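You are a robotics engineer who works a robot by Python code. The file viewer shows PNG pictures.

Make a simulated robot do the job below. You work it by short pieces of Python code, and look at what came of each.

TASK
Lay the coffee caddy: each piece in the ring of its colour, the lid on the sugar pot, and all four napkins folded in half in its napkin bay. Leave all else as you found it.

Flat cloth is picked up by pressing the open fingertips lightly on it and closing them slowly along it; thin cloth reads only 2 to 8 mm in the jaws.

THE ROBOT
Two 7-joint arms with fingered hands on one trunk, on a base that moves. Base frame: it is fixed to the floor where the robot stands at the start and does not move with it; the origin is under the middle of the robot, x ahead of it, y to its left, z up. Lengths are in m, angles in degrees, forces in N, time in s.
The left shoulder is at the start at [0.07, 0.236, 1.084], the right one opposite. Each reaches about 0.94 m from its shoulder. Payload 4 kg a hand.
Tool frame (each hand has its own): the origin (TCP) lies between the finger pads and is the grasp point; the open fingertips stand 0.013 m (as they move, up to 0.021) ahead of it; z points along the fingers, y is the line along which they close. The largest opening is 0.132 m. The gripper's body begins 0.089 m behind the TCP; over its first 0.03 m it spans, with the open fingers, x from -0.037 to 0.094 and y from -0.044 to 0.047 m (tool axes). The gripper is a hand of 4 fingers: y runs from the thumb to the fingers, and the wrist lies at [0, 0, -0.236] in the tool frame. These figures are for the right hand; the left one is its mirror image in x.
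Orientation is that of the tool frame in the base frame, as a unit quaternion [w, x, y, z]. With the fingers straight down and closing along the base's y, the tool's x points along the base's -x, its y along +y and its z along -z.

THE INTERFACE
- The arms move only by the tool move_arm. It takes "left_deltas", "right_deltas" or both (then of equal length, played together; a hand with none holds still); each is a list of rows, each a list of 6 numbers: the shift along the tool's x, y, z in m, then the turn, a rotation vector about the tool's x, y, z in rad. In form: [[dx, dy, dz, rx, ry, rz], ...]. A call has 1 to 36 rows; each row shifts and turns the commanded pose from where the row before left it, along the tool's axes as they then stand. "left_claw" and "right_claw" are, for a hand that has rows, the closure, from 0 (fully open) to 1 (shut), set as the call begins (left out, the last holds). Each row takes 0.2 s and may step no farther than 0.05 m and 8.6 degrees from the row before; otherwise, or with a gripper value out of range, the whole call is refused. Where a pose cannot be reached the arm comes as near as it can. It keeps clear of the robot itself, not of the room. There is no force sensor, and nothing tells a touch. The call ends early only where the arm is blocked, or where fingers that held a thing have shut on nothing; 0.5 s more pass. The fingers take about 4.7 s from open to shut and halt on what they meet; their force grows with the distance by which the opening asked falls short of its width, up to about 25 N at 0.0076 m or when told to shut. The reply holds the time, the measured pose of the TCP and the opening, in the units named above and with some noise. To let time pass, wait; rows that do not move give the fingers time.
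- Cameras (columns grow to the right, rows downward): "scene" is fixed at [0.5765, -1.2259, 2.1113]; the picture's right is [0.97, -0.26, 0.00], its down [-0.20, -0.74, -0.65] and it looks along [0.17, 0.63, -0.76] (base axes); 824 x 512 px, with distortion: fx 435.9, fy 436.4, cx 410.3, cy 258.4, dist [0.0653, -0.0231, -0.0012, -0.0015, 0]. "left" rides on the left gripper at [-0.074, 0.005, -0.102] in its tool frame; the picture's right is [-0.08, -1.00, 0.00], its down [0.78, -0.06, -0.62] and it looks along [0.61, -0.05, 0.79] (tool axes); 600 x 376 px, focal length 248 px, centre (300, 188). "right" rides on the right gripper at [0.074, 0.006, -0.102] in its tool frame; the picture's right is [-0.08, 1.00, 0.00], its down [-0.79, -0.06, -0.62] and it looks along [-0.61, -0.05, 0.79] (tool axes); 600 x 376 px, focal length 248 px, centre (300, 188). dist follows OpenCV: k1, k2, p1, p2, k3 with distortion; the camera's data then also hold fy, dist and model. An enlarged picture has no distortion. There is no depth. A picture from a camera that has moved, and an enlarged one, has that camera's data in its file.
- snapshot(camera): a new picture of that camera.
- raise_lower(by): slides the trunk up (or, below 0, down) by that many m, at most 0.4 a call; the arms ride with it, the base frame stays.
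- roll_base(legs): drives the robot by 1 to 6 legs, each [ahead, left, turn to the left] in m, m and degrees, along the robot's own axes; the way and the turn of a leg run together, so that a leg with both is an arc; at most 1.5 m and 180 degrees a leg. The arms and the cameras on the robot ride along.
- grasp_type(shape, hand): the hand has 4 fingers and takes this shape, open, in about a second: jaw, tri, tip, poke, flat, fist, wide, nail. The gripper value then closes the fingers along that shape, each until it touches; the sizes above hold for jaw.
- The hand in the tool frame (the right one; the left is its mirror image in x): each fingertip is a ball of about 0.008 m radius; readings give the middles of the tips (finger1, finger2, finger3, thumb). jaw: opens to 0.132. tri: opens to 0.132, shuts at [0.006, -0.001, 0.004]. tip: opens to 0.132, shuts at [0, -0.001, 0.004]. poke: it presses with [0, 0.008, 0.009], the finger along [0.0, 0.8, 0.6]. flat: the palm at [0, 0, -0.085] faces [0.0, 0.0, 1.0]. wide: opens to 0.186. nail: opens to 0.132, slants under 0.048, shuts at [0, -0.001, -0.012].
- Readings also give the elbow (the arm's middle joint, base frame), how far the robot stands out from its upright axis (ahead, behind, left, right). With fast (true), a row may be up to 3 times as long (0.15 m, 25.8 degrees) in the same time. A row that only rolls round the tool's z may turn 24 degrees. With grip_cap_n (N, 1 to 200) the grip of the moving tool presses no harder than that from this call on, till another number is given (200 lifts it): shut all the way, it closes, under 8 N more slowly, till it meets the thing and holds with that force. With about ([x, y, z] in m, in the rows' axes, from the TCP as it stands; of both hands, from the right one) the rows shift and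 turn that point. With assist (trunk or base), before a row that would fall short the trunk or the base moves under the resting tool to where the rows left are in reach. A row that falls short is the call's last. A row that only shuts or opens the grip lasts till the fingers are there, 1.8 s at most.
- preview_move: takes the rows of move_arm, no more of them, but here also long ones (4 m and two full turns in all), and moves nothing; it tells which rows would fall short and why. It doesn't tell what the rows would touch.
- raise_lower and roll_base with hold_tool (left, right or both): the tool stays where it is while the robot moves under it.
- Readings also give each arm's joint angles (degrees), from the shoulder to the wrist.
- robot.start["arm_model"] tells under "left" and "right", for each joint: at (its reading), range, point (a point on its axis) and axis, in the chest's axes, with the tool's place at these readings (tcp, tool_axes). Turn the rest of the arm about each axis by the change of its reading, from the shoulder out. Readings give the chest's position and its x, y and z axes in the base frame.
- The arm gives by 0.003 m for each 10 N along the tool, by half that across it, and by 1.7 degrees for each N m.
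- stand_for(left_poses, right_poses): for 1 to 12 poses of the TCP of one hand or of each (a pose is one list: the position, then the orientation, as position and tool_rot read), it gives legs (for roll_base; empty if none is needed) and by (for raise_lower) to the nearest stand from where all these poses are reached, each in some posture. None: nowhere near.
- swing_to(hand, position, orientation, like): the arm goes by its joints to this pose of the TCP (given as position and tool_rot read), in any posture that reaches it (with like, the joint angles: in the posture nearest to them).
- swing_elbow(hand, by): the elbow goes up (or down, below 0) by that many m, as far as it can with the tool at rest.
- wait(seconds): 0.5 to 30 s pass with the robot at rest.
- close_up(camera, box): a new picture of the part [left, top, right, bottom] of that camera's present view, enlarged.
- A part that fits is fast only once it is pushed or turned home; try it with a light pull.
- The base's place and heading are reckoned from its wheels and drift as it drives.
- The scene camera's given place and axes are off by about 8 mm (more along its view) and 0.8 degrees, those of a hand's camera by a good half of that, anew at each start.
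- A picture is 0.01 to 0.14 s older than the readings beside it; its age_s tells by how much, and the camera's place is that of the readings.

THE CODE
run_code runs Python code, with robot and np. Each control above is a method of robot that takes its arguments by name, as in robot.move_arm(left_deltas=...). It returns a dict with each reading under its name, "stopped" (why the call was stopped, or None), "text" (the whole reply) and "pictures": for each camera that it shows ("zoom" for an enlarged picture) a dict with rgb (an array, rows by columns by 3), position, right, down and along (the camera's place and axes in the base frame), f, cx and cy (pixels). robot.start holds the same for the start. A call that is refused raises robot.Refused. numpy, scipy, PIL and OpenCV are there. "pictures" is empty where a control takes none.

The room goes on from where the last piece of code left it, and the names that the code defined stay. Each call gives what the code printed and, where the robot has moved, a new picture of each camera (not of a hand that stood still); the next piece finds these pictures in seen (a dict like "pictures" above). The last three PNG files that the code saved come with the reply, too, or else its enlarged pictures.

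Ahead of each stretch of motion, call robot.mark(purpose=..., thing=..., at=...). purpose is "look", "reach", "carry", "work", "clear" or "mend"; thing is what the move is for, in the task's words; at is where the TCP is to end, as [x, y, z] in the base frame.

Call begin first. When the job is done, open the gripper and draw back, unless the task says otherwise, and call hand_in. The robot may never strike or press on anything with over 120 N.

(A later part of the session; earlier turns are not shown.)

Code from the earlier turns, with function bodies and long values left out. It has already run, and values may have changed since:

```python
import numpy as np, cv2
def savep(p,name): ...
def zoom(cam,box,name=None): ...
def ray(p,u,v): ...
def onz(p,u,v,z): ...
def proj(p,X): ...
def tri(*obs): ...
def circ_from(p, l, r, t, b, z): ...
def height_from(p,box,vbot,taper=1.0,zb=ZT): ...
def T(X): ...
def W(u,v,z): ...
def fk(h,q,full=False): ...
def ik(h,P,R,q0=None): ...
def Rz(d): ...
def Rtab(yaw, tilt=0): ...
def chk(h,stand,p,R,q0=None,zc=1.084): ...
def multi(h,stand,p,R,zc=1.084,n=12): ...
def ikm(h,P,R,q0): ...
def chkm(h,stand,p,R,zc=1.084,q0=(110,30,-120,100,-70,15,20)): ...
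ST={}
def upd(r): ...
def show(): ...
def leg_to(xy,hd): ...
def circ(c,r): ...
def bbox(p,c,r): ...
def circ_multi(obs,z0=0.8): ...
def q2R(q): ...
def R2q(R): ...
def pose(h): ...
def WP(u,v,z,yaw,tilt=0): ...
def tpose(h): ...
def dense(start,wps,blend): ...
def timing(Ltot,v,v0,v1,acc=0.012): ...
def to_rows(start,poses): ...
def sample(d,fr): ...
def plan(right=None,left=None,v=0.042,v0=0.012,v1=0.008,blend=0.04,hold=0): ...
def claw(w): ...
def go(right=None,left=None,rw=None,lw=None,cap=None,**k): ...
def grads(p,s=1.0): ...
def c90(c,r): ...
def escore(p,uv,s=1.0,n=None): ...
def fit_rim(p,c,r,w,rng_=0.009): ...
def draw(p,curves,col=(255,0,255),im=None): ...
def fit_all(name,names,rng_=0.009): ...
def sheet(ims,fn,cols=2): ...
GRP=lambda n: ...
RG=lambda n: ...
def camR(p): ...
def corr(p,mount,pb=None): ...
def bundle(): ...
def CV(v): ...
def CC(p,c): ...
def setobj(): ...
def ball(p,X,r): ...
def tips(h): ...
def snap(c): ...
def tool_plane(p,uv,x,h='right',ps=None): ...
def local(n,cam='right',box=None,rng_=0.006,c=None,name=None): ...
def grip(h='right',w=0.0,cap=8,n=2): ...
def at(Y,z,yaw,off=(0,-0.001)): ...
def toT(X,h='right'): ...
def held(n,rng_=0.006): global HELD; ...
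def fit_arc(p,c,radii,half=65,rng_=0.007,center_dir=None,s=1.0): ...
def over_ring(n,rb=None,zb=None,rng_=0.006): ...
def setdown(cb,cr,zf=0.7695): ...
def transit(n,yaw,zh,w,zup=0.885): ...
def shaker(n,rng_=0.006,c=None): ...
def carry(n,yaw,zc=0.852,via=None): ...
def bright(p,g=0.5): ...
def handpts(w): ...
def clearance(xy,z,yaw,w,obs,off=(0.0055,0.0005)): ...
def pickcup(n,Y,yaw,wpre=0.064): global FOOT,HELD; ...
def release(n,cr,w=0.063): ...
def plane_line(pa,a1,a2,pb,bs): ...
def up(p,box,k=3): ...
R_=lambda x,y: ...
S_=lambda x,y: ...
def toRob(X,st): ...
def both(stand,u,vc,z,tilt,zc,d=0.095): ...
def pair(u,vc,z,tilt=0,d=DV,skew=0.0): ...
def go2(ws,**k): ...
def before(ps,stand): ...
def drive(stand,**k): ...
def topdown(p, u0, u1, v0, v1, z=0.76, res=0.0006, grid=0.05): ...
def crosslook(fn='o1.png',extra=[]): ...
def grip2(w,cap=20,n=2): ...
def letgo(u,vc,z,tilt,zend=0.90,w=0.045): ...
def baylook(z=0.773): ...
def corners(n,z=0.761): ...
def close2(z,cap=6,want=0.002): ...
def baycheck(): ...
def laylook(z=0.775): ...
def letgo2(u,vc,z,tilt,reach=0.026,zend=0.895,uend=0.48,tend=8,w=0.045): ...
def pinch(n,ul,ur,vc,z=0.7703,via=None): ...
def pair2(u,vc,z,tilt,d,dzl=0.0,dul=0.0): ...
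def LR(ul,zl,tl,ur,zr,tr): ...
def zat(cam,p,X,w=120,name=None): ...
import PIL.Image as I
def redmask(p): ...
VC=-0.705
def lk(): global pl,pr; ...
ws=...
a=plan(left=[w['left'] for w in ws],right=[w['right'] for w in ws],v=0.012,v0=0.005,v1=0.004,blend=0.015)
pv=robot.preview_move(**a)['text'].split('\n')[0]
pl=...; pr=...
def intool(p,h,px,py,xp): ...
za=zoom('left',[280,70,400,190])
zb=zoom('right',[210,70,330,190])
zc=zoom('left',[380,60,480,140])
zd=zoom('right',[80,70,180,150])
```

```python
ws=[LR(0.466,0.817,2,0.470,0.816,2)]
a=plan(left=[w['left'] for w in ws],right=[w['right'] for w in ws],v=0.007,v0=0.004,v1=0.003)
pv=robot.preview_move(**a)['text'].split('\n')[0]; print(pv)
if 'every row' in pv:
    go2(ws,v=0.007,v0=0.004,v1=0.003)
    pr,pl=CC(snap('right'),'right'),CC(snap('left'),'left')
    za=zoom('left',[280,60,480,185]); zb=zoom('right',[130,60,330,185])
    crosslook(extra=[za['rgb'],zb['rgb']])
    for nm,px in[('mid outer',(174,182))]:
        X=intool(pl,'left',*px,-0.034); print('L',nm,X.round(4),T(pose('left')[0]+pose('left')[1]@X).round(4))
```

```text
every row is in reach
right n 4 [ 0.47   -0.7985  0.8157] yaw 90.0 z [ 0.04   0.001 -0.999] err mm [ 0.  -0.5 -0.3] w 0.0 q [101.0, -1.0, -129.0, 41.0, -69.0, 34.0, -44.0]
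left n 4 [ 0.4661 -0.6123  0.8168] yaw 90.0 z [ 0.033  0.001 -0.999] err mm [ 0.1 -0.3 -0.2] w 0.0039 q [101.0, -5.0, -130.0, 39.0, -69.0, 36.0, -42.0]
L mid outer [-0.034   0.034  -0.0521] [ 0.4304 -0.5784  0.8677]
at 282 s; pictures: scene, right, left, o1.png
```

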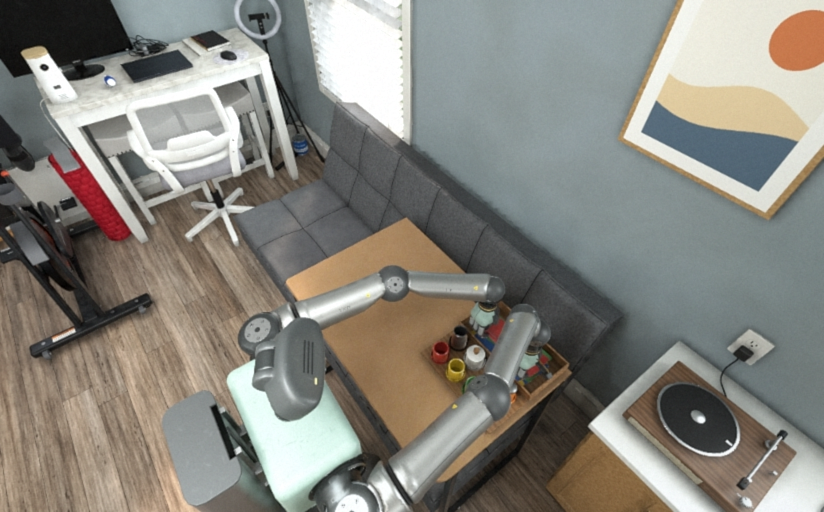

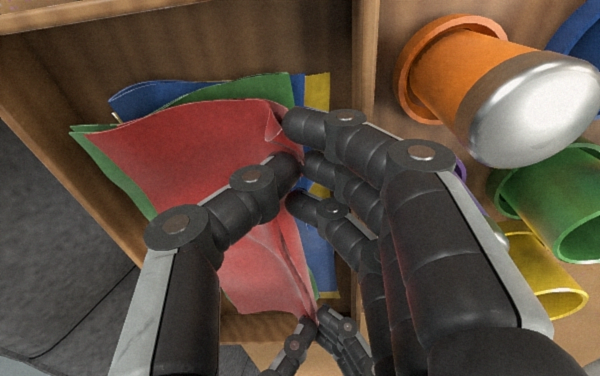

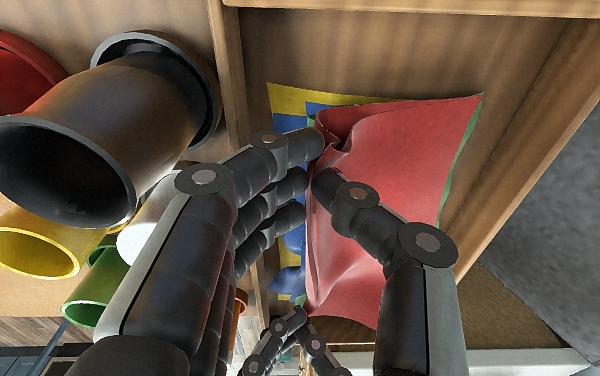

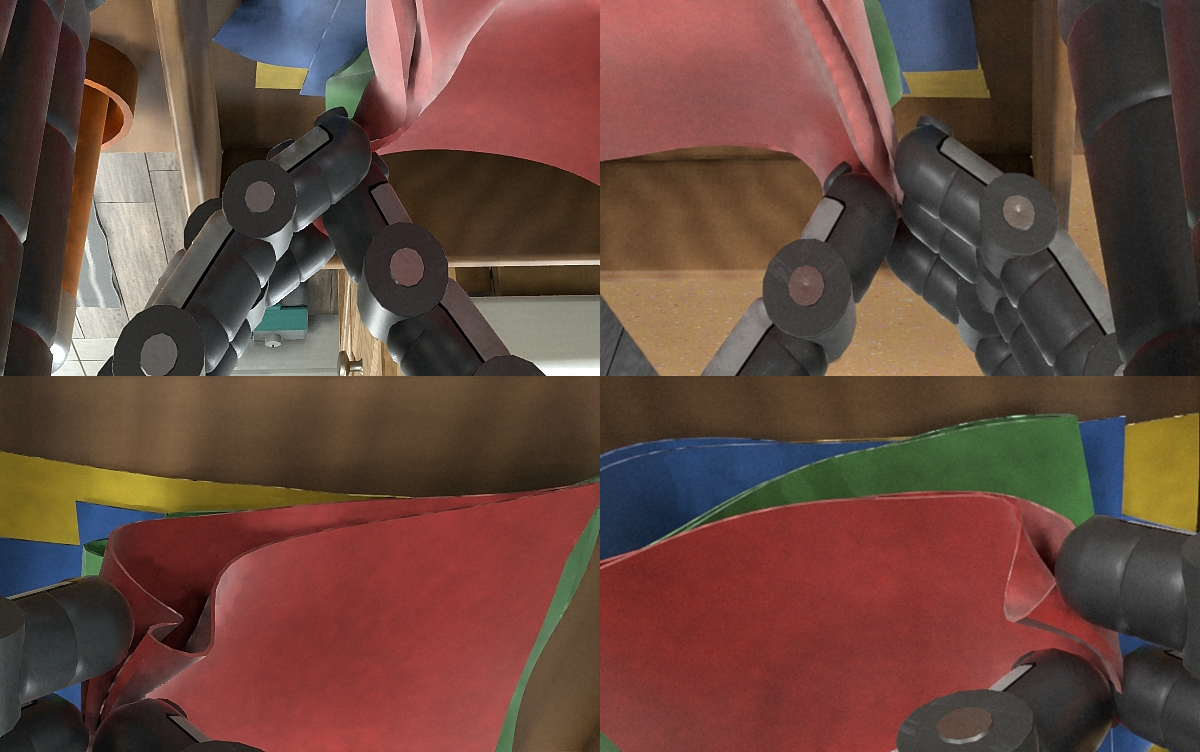

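```python
for nm,px in[('distal open',(190,135)),('distal outer open',(168,138)),('mid open',(122,183)),('mid outer open',(87,190)),('distal outer shut',(249,141)),('mid outer shut',(174,182))]:
    for xp in(-0.034,-0.031):
        print(nm,xp,intool(pl,'left',*px,xp).round(4))
print('jug rim',[T(onz(pl,x,y,0.856)).round(4) for x,y in[(136,200),(132,180),(133,215),(118,160)]])
print('orange cap',[T(onz(pr,x,y,z)).round(4) for x,y,z in[(468,135,0.835),(472,115,0.835),(458,130,0.82)]])
rel=[(0.4655,0.817,1.8),(0.4645,0.8175,1.2),(0.463,0.819,0.6),(0.462,0.822,0.2),(0.4615,0.828,0),(0.4615,0.838,0),(0.4615,0.853,0.8),(0.461,0.872,2),(0.460,0.888,3),(0.459,0.897,3.7),(0.459,0.90,4)]
wr=[LR(a,b,t,a+0.003*max(0,1-i/8),b-0.001,t) for i,(a,b,t) in enumerate(rel)]
arel={h+'_deltas':to_rows(pose(h),[w_[h] for w_ in wr]) for h in('left','right')}
print(robot.preview_move(**arel)['text'].split('\n')[0])
```

```text
distal open -0.034 [-0.034   0.0392 -0.0258]
distal open -0.031 [-0.031   0.0418 -0.02  ]
distal outer open -0.034 [-0.034   0.0452 -0.0289]
distal outer open -0.031 [-0.031   0.0482 -0.0234]
mid open -0.034 [-0.034   0.046  -0.0538]
mid open -0.031 [-0.031   0.0492 -0.0501]
mid outer open -0.034 [-0.034   0.0522 -0.0572]
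mid outer open -0.031 [-0.031   0.0558 -0.0537]
distal outer shut -0.034 [-0.034   0.0191 -0.0271]
distal outer shut -0.031 [-0.031   0.0202 -0.0215]
mid outer shut -0.034 [-0.034   0.034  -0.0521]
mid outer shut -0.031 [-0.031   0.0362 -0.0482]
jug rim [array([ 0.41  , -0.5956,  0.856 ]), array([ 0.4114, -0.5873,  0.856 ]), array([ 0.4068, -0.6026,  0.856 ]), array([ 0.4098, -0.5802,  0.856 ])]
orange cap [array([ 0.4072, -0.8233,  0.835 ]), array([ 0.4084, -0.8308,  0.835 ]), array([ 0.4022, -0.8177,  0.82  ])]
every row is in reach
at 282 s; pictures: scene
```

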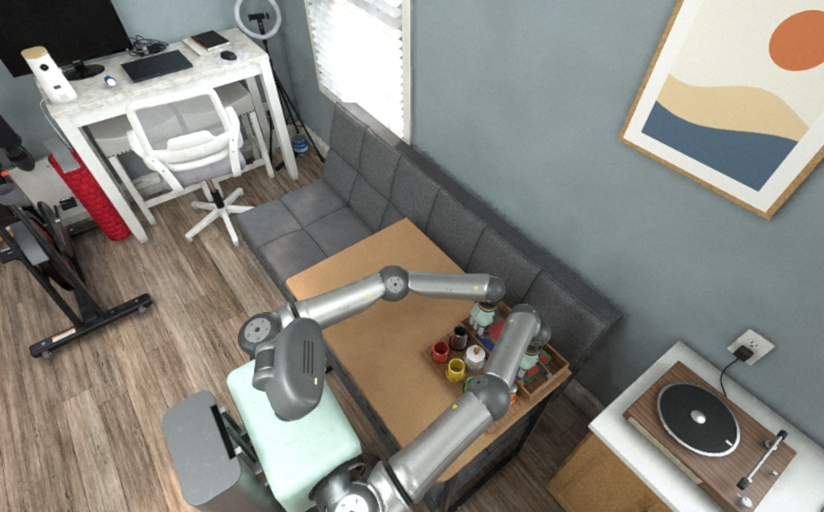

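```python
rel=[(0.466,0.817,1.8),(0.4655,0.8175,1.2),(0.4645,0.819,0.6),(0.464,0.821,0.2),(0.4635,0.826,0),(0.4635,0.836,0),(0.4635,0.852,0.8),(0.4625,0.872,2),(0.461,0.888,3),(0.4595,0.897,3.7),(0.459,0.90,4)]
wr=[LR(a,b,t,a+0.003*max(0,1-i/8),b-0.001,t) for i,(a,b,t) in enumerate(rel)]
arel={h+'_deltas':to_rows(pose(h),[w_[h] for w_ in wr]) for h in('left','right')}
robot.mark(purpose='clear',thing='red napkin',at=wr[-1]['right'][0].tolist())
upd(robot.move_arm(**arel,left_claw=claw(0.022),right_claw=claw(0.022),grip_cap_n=10))
print(tpose('left'),tpose('right'),ST['left_width'],ST['right_width'],ST['stopped'])
baylook(0.785)
pr,pl=CC(snap('right'),'right'),CC(snap('left'),'left')
sheet([zat('left',pl,W(0.52,-0.60,0.785),w=220)['rgb'],zat('right',pr,W(0.52,-0.60,0.785),w=150)['rgb'],zat('right',pr,W(0.53,-0.82,0.785),w=220)['rgb'],zat('left',pl,W(0.53,-0.82,0.785),w=150)['rgb']],'o2.png')
```

```text
(array([ 0.4598, -0.6122,  0.8993]), 'yaw 89.8', 'z', array([ 0.064, -0.002, -0.998])) (array([ 0.4597, -0.7975,  0.899 ]), 'yaw 90.0', 'z', array([ 0.067, -0.002, -0.998])) 0.0211 0.0215 None
at 285 s; pictures: scene, right, left, o1.png, o2.png
```

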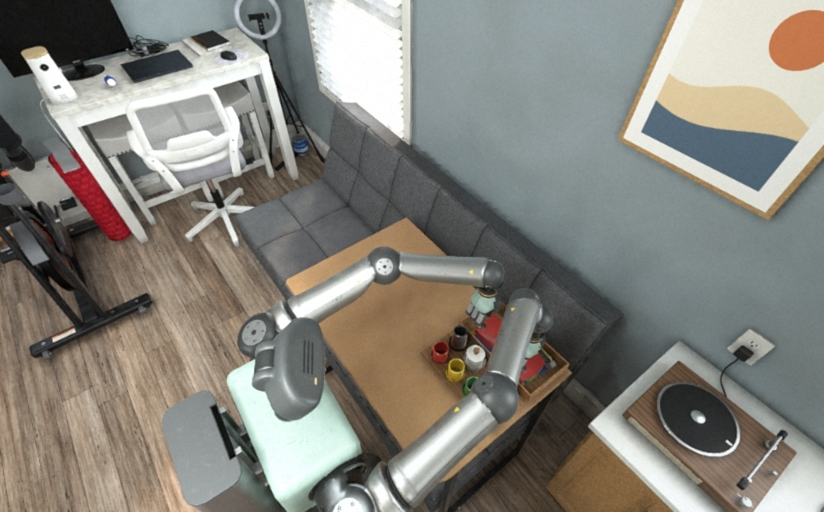

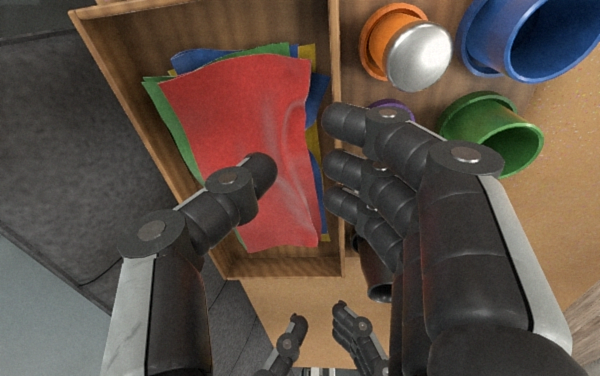

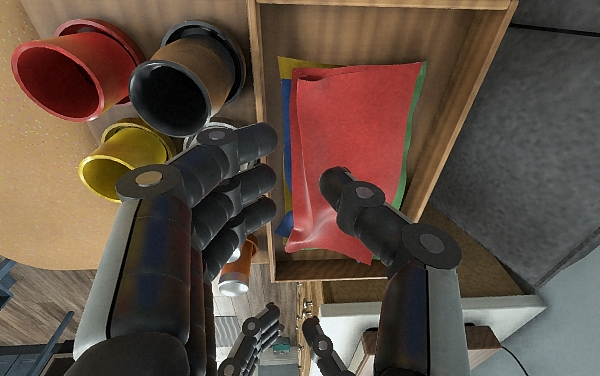

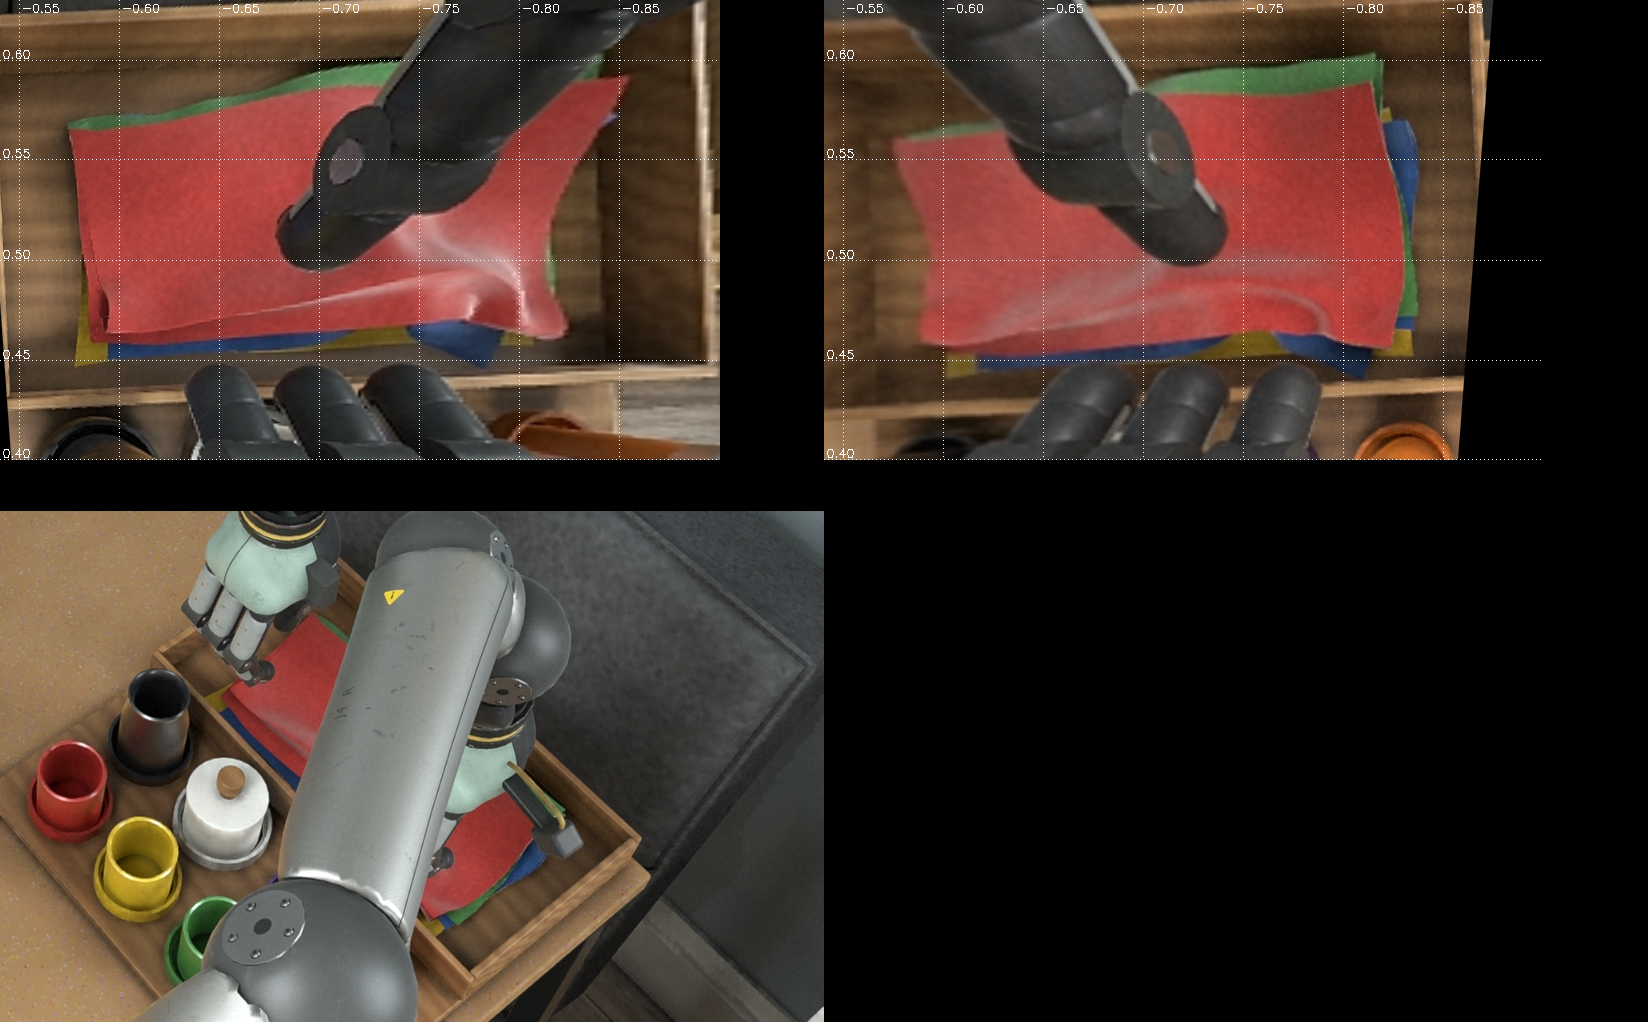

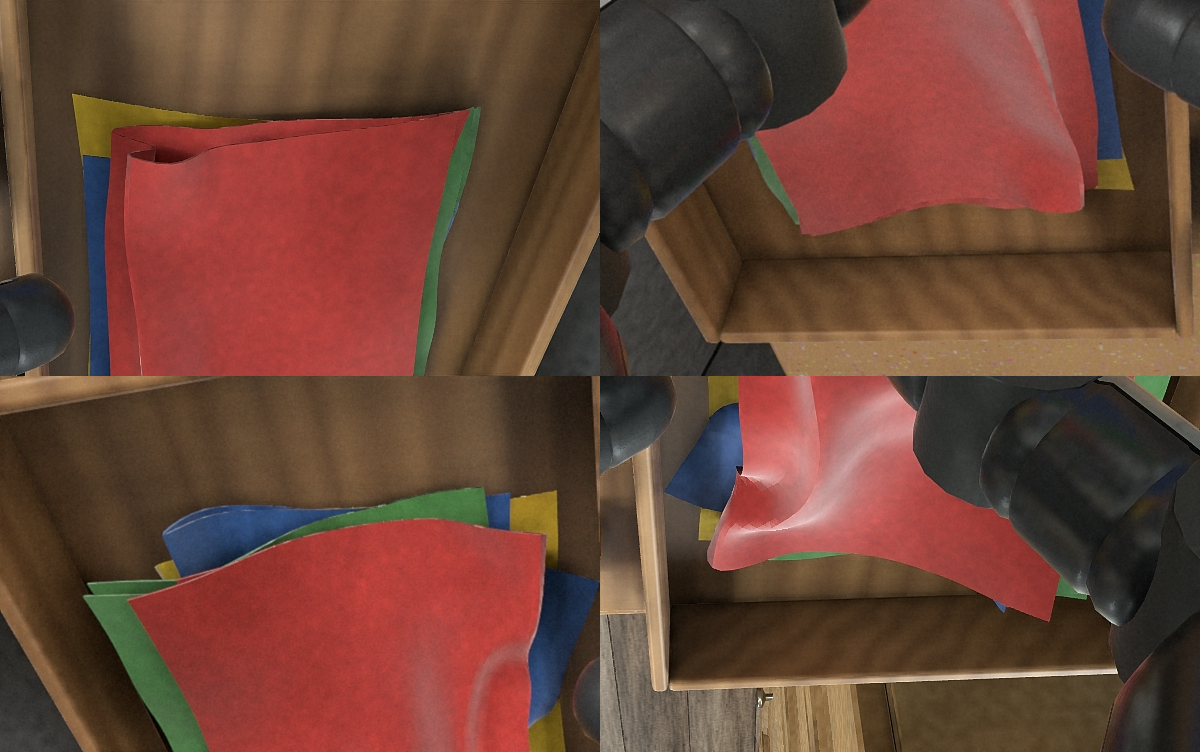

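```python
VB=-0.70
ws=[pair(0.43,VB,0.965,4,d=0.10),pair(0.17,VB,0.99,0,d=0.15)]
a=plan(left=[w['left'] for w in ws],right=[w['right'] for w in ws],v=0.04)
pv=robot.preview_move(**a)['text'].split('\n')[0]; print(pv,len(a['left_deltas']))
if 'every row' in pv:
    robot.mark(purpose='clear',thing='coffee caddy',at=ws[-1]['right'][0].tolist())
    go2(ws,v=0.036,lw=0.132,rw=0.132)
    pr,pl=CC(snap('right'),'right'),CC(snap('left'),'left')
    zs=zoom('scene',[410,285,580,440],'s_fin')
    sheet([zat('left',pl,W(0.44,-0.70,0.8),w=300)['rgb'],zat('right',pr,W(0.44,-0.70,0.8),w=300)['rgb']],'o2.png')
```

```text
every row is in reach 13
right n 13 [ 0.1697 -0.8503  0.9902] yaw 90.0 z [ 0.004 -0.002 -1.   ] err mm [-0.3 -0.3  0.2] w 0.1318 q [139.0, 37.0, -114.0, 127.0, -73.0, 35.0, -2.0]
left n 13 [ 0.1691 -0.551   0.9899] yaw 90.1 z [ 0.001  0.006 -1.   ] err mm [-0.9 -1.  -0.1] w 0.1318 q [138.0, 34.0, -113.0, 126.0, -71.0, 35.0, 1.0]
at 289 s; pictures: scene, right, left, s_fin.png, o2.png
```

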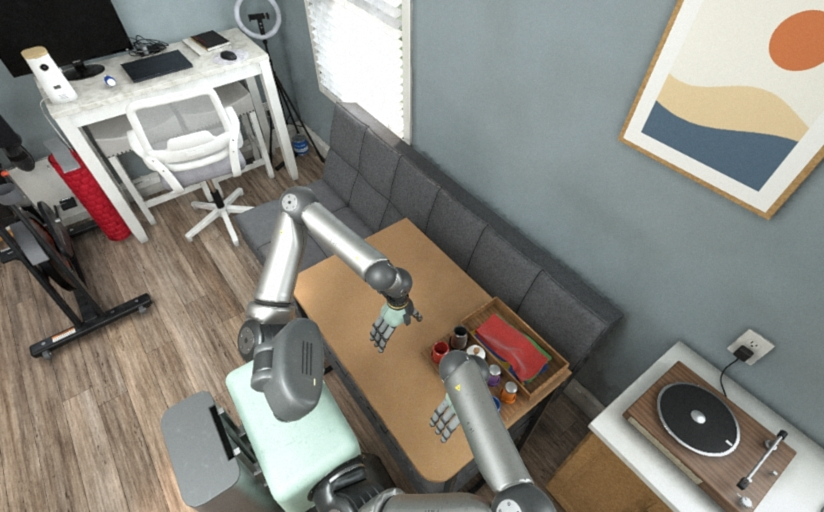

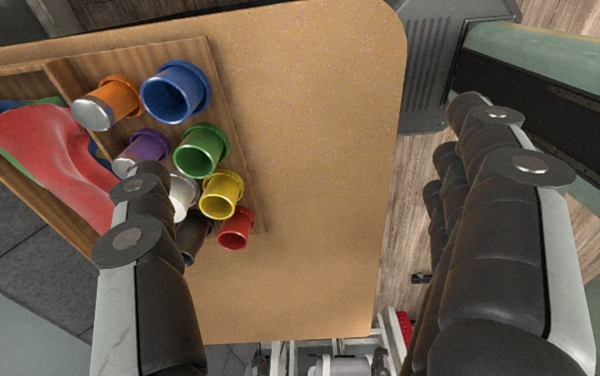

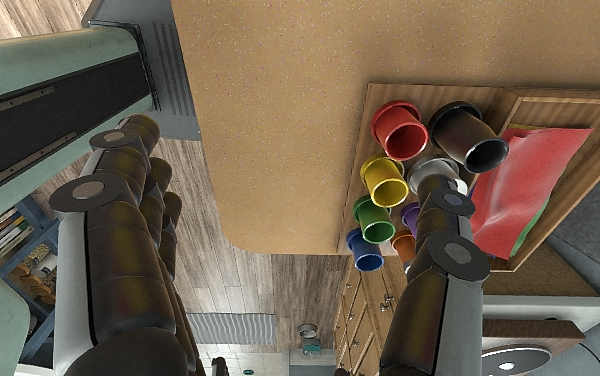

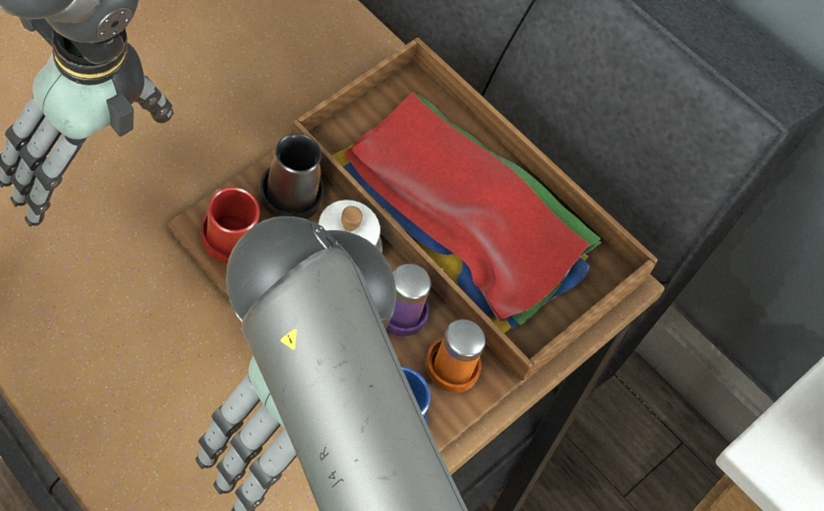

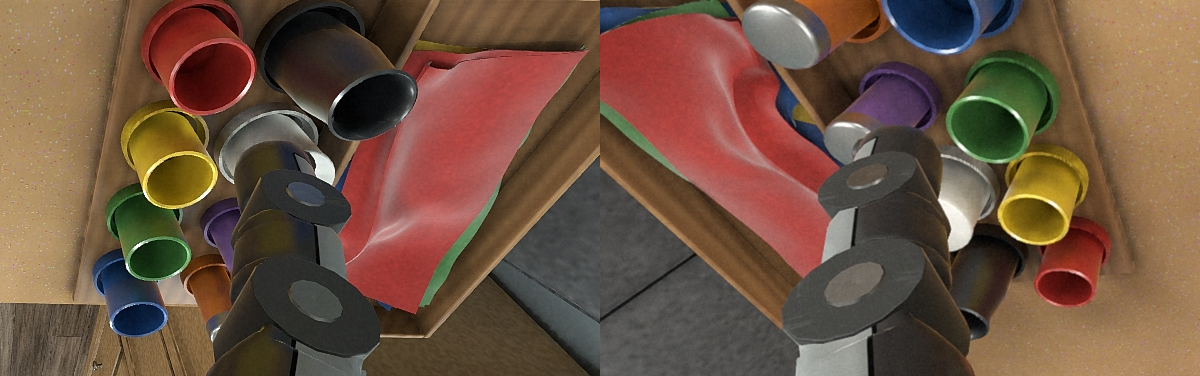

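```python
zr=zoom('right',[0,85,150,235],'zr'); zl=zoom('left',[455,110,600,275],'zl'); zs2=zoom('scene',[470,305,560,390],'zs2')
czr=CC(zr,'right'); 
import PIL.ImageDraw as D_
def mark_on(pic,c,pts,fn):
    im=I.fromarray(pic['rgb']).resize((pic['rgb'].shape[1]*2,pic['rgb'].shape[0]*2),I.LANCZOS); d=D_.Draw(im)
    for (u_,v_) in pts:
        q=[np.array(proj(c,W(u_,v_,z)))*2 for z in(0.77,0.78,0.79,0.80,0.81,0.82,0.83)]
        for i,p_ in enumerate(q): d.ellipse([p_[0]-2,p_[1]-2,p_[0]+2,p_[1]+2],fill='white' if i!=3 else 'cyan')
    im.save(fn)
mark_on(zr,czr,[(0.462,-0.70),(0.466,-0.73),(0.467,-0.76),(0.460,-0.79),(0.458,-0.82),(0.588,-0.82),(0.585,-0.76)],'o1.png')
```

```text
at 289 s; pictures: zl.png, zs2.png, o1.png
```

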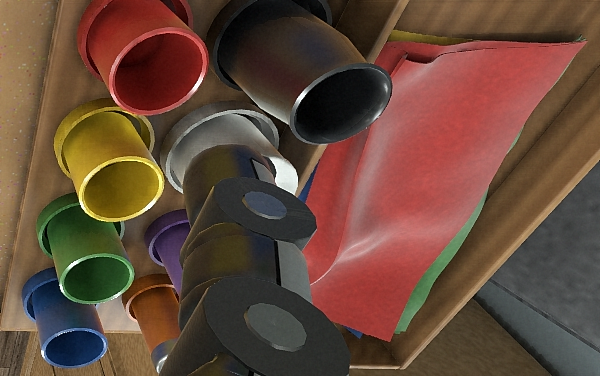

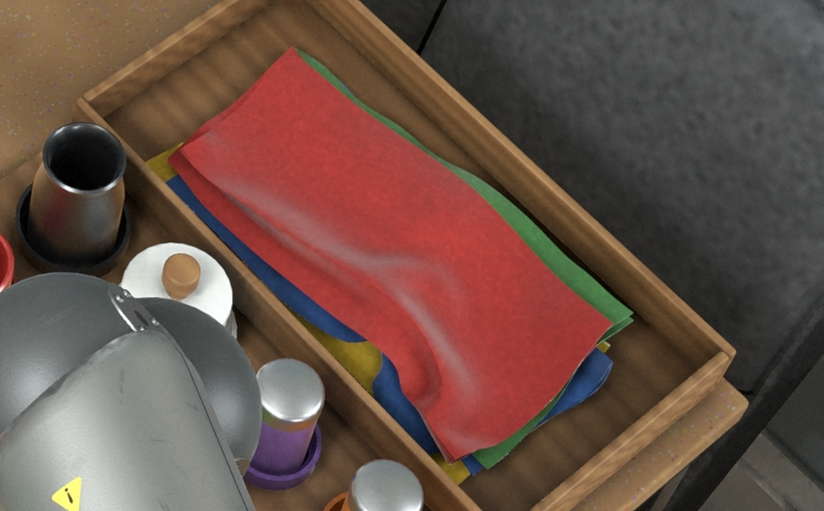

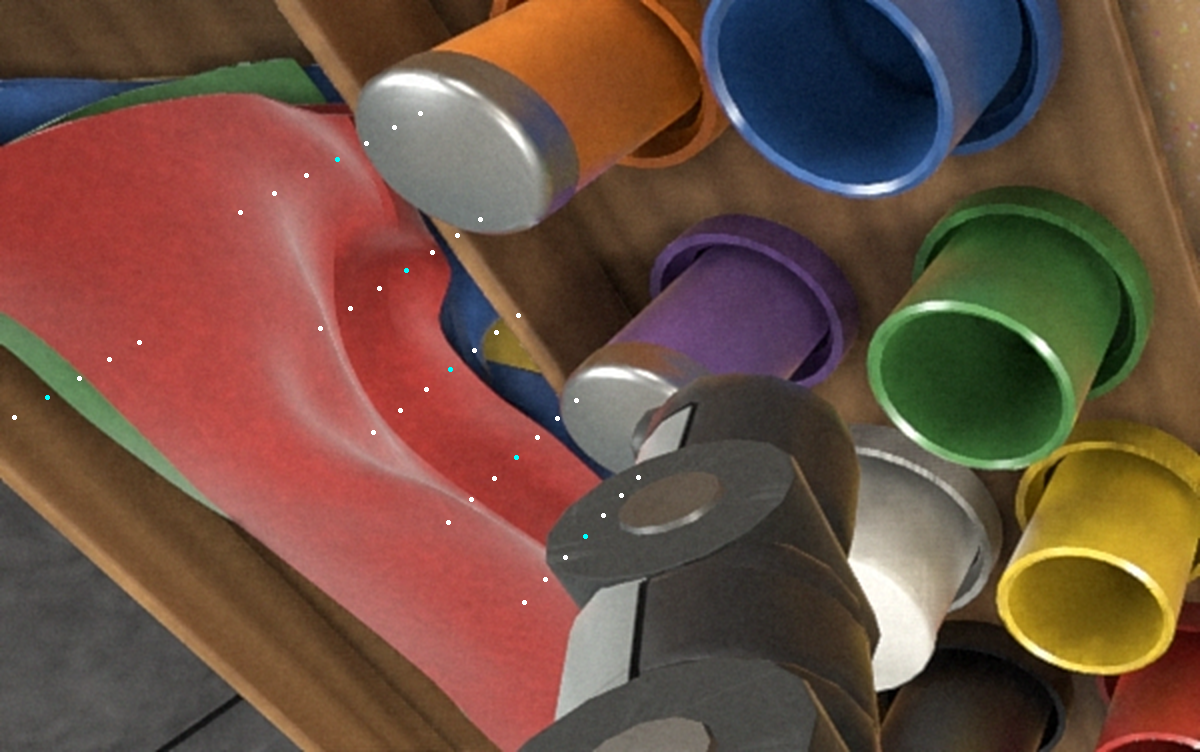

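```python
s0=robot.start['pictures']['scene']['rgb']; s1=snap('scene')['rgb']
d=np.clip(np.abs(s0.astype(int)-s1.astype(int)).max(2)*3,0,255).astype('uint8')
crop=lambda a: np.array(I.fromarray(a[200:490,270:600]).resize((825,725),I.LANCZOS))
I.fromarray(np.hstack([crop(s0),crop(s1)])).save('o1.png'); I.fromarray(d).save('o2.png')
```

```text
at 289 s; pictures: o1.png, o2.png
```

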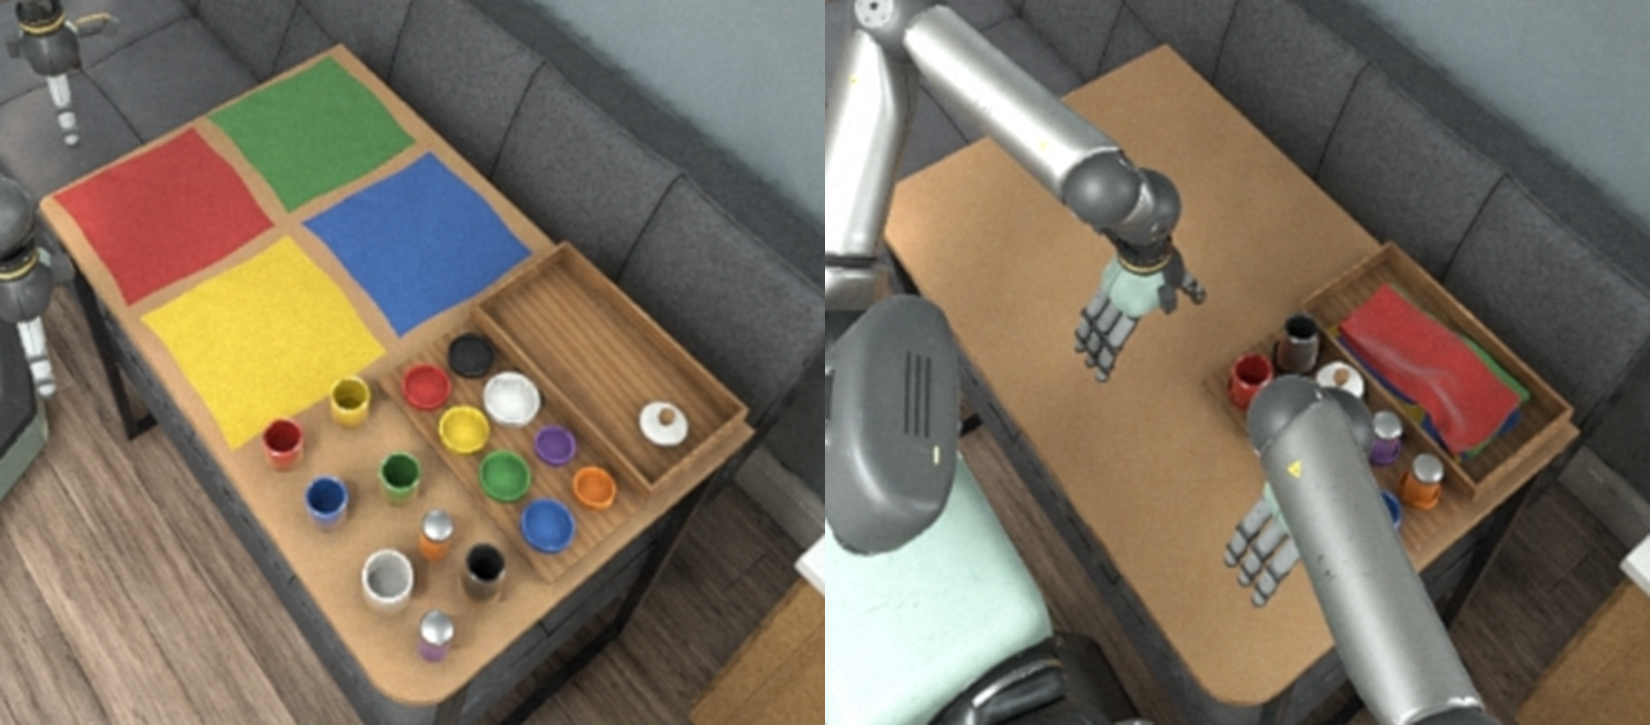

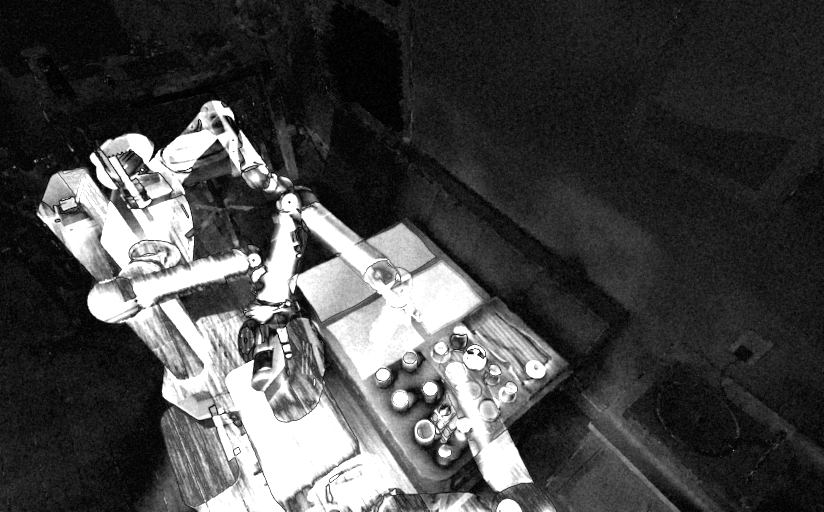

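Request:
hand_in()

```text
Handed in.
```

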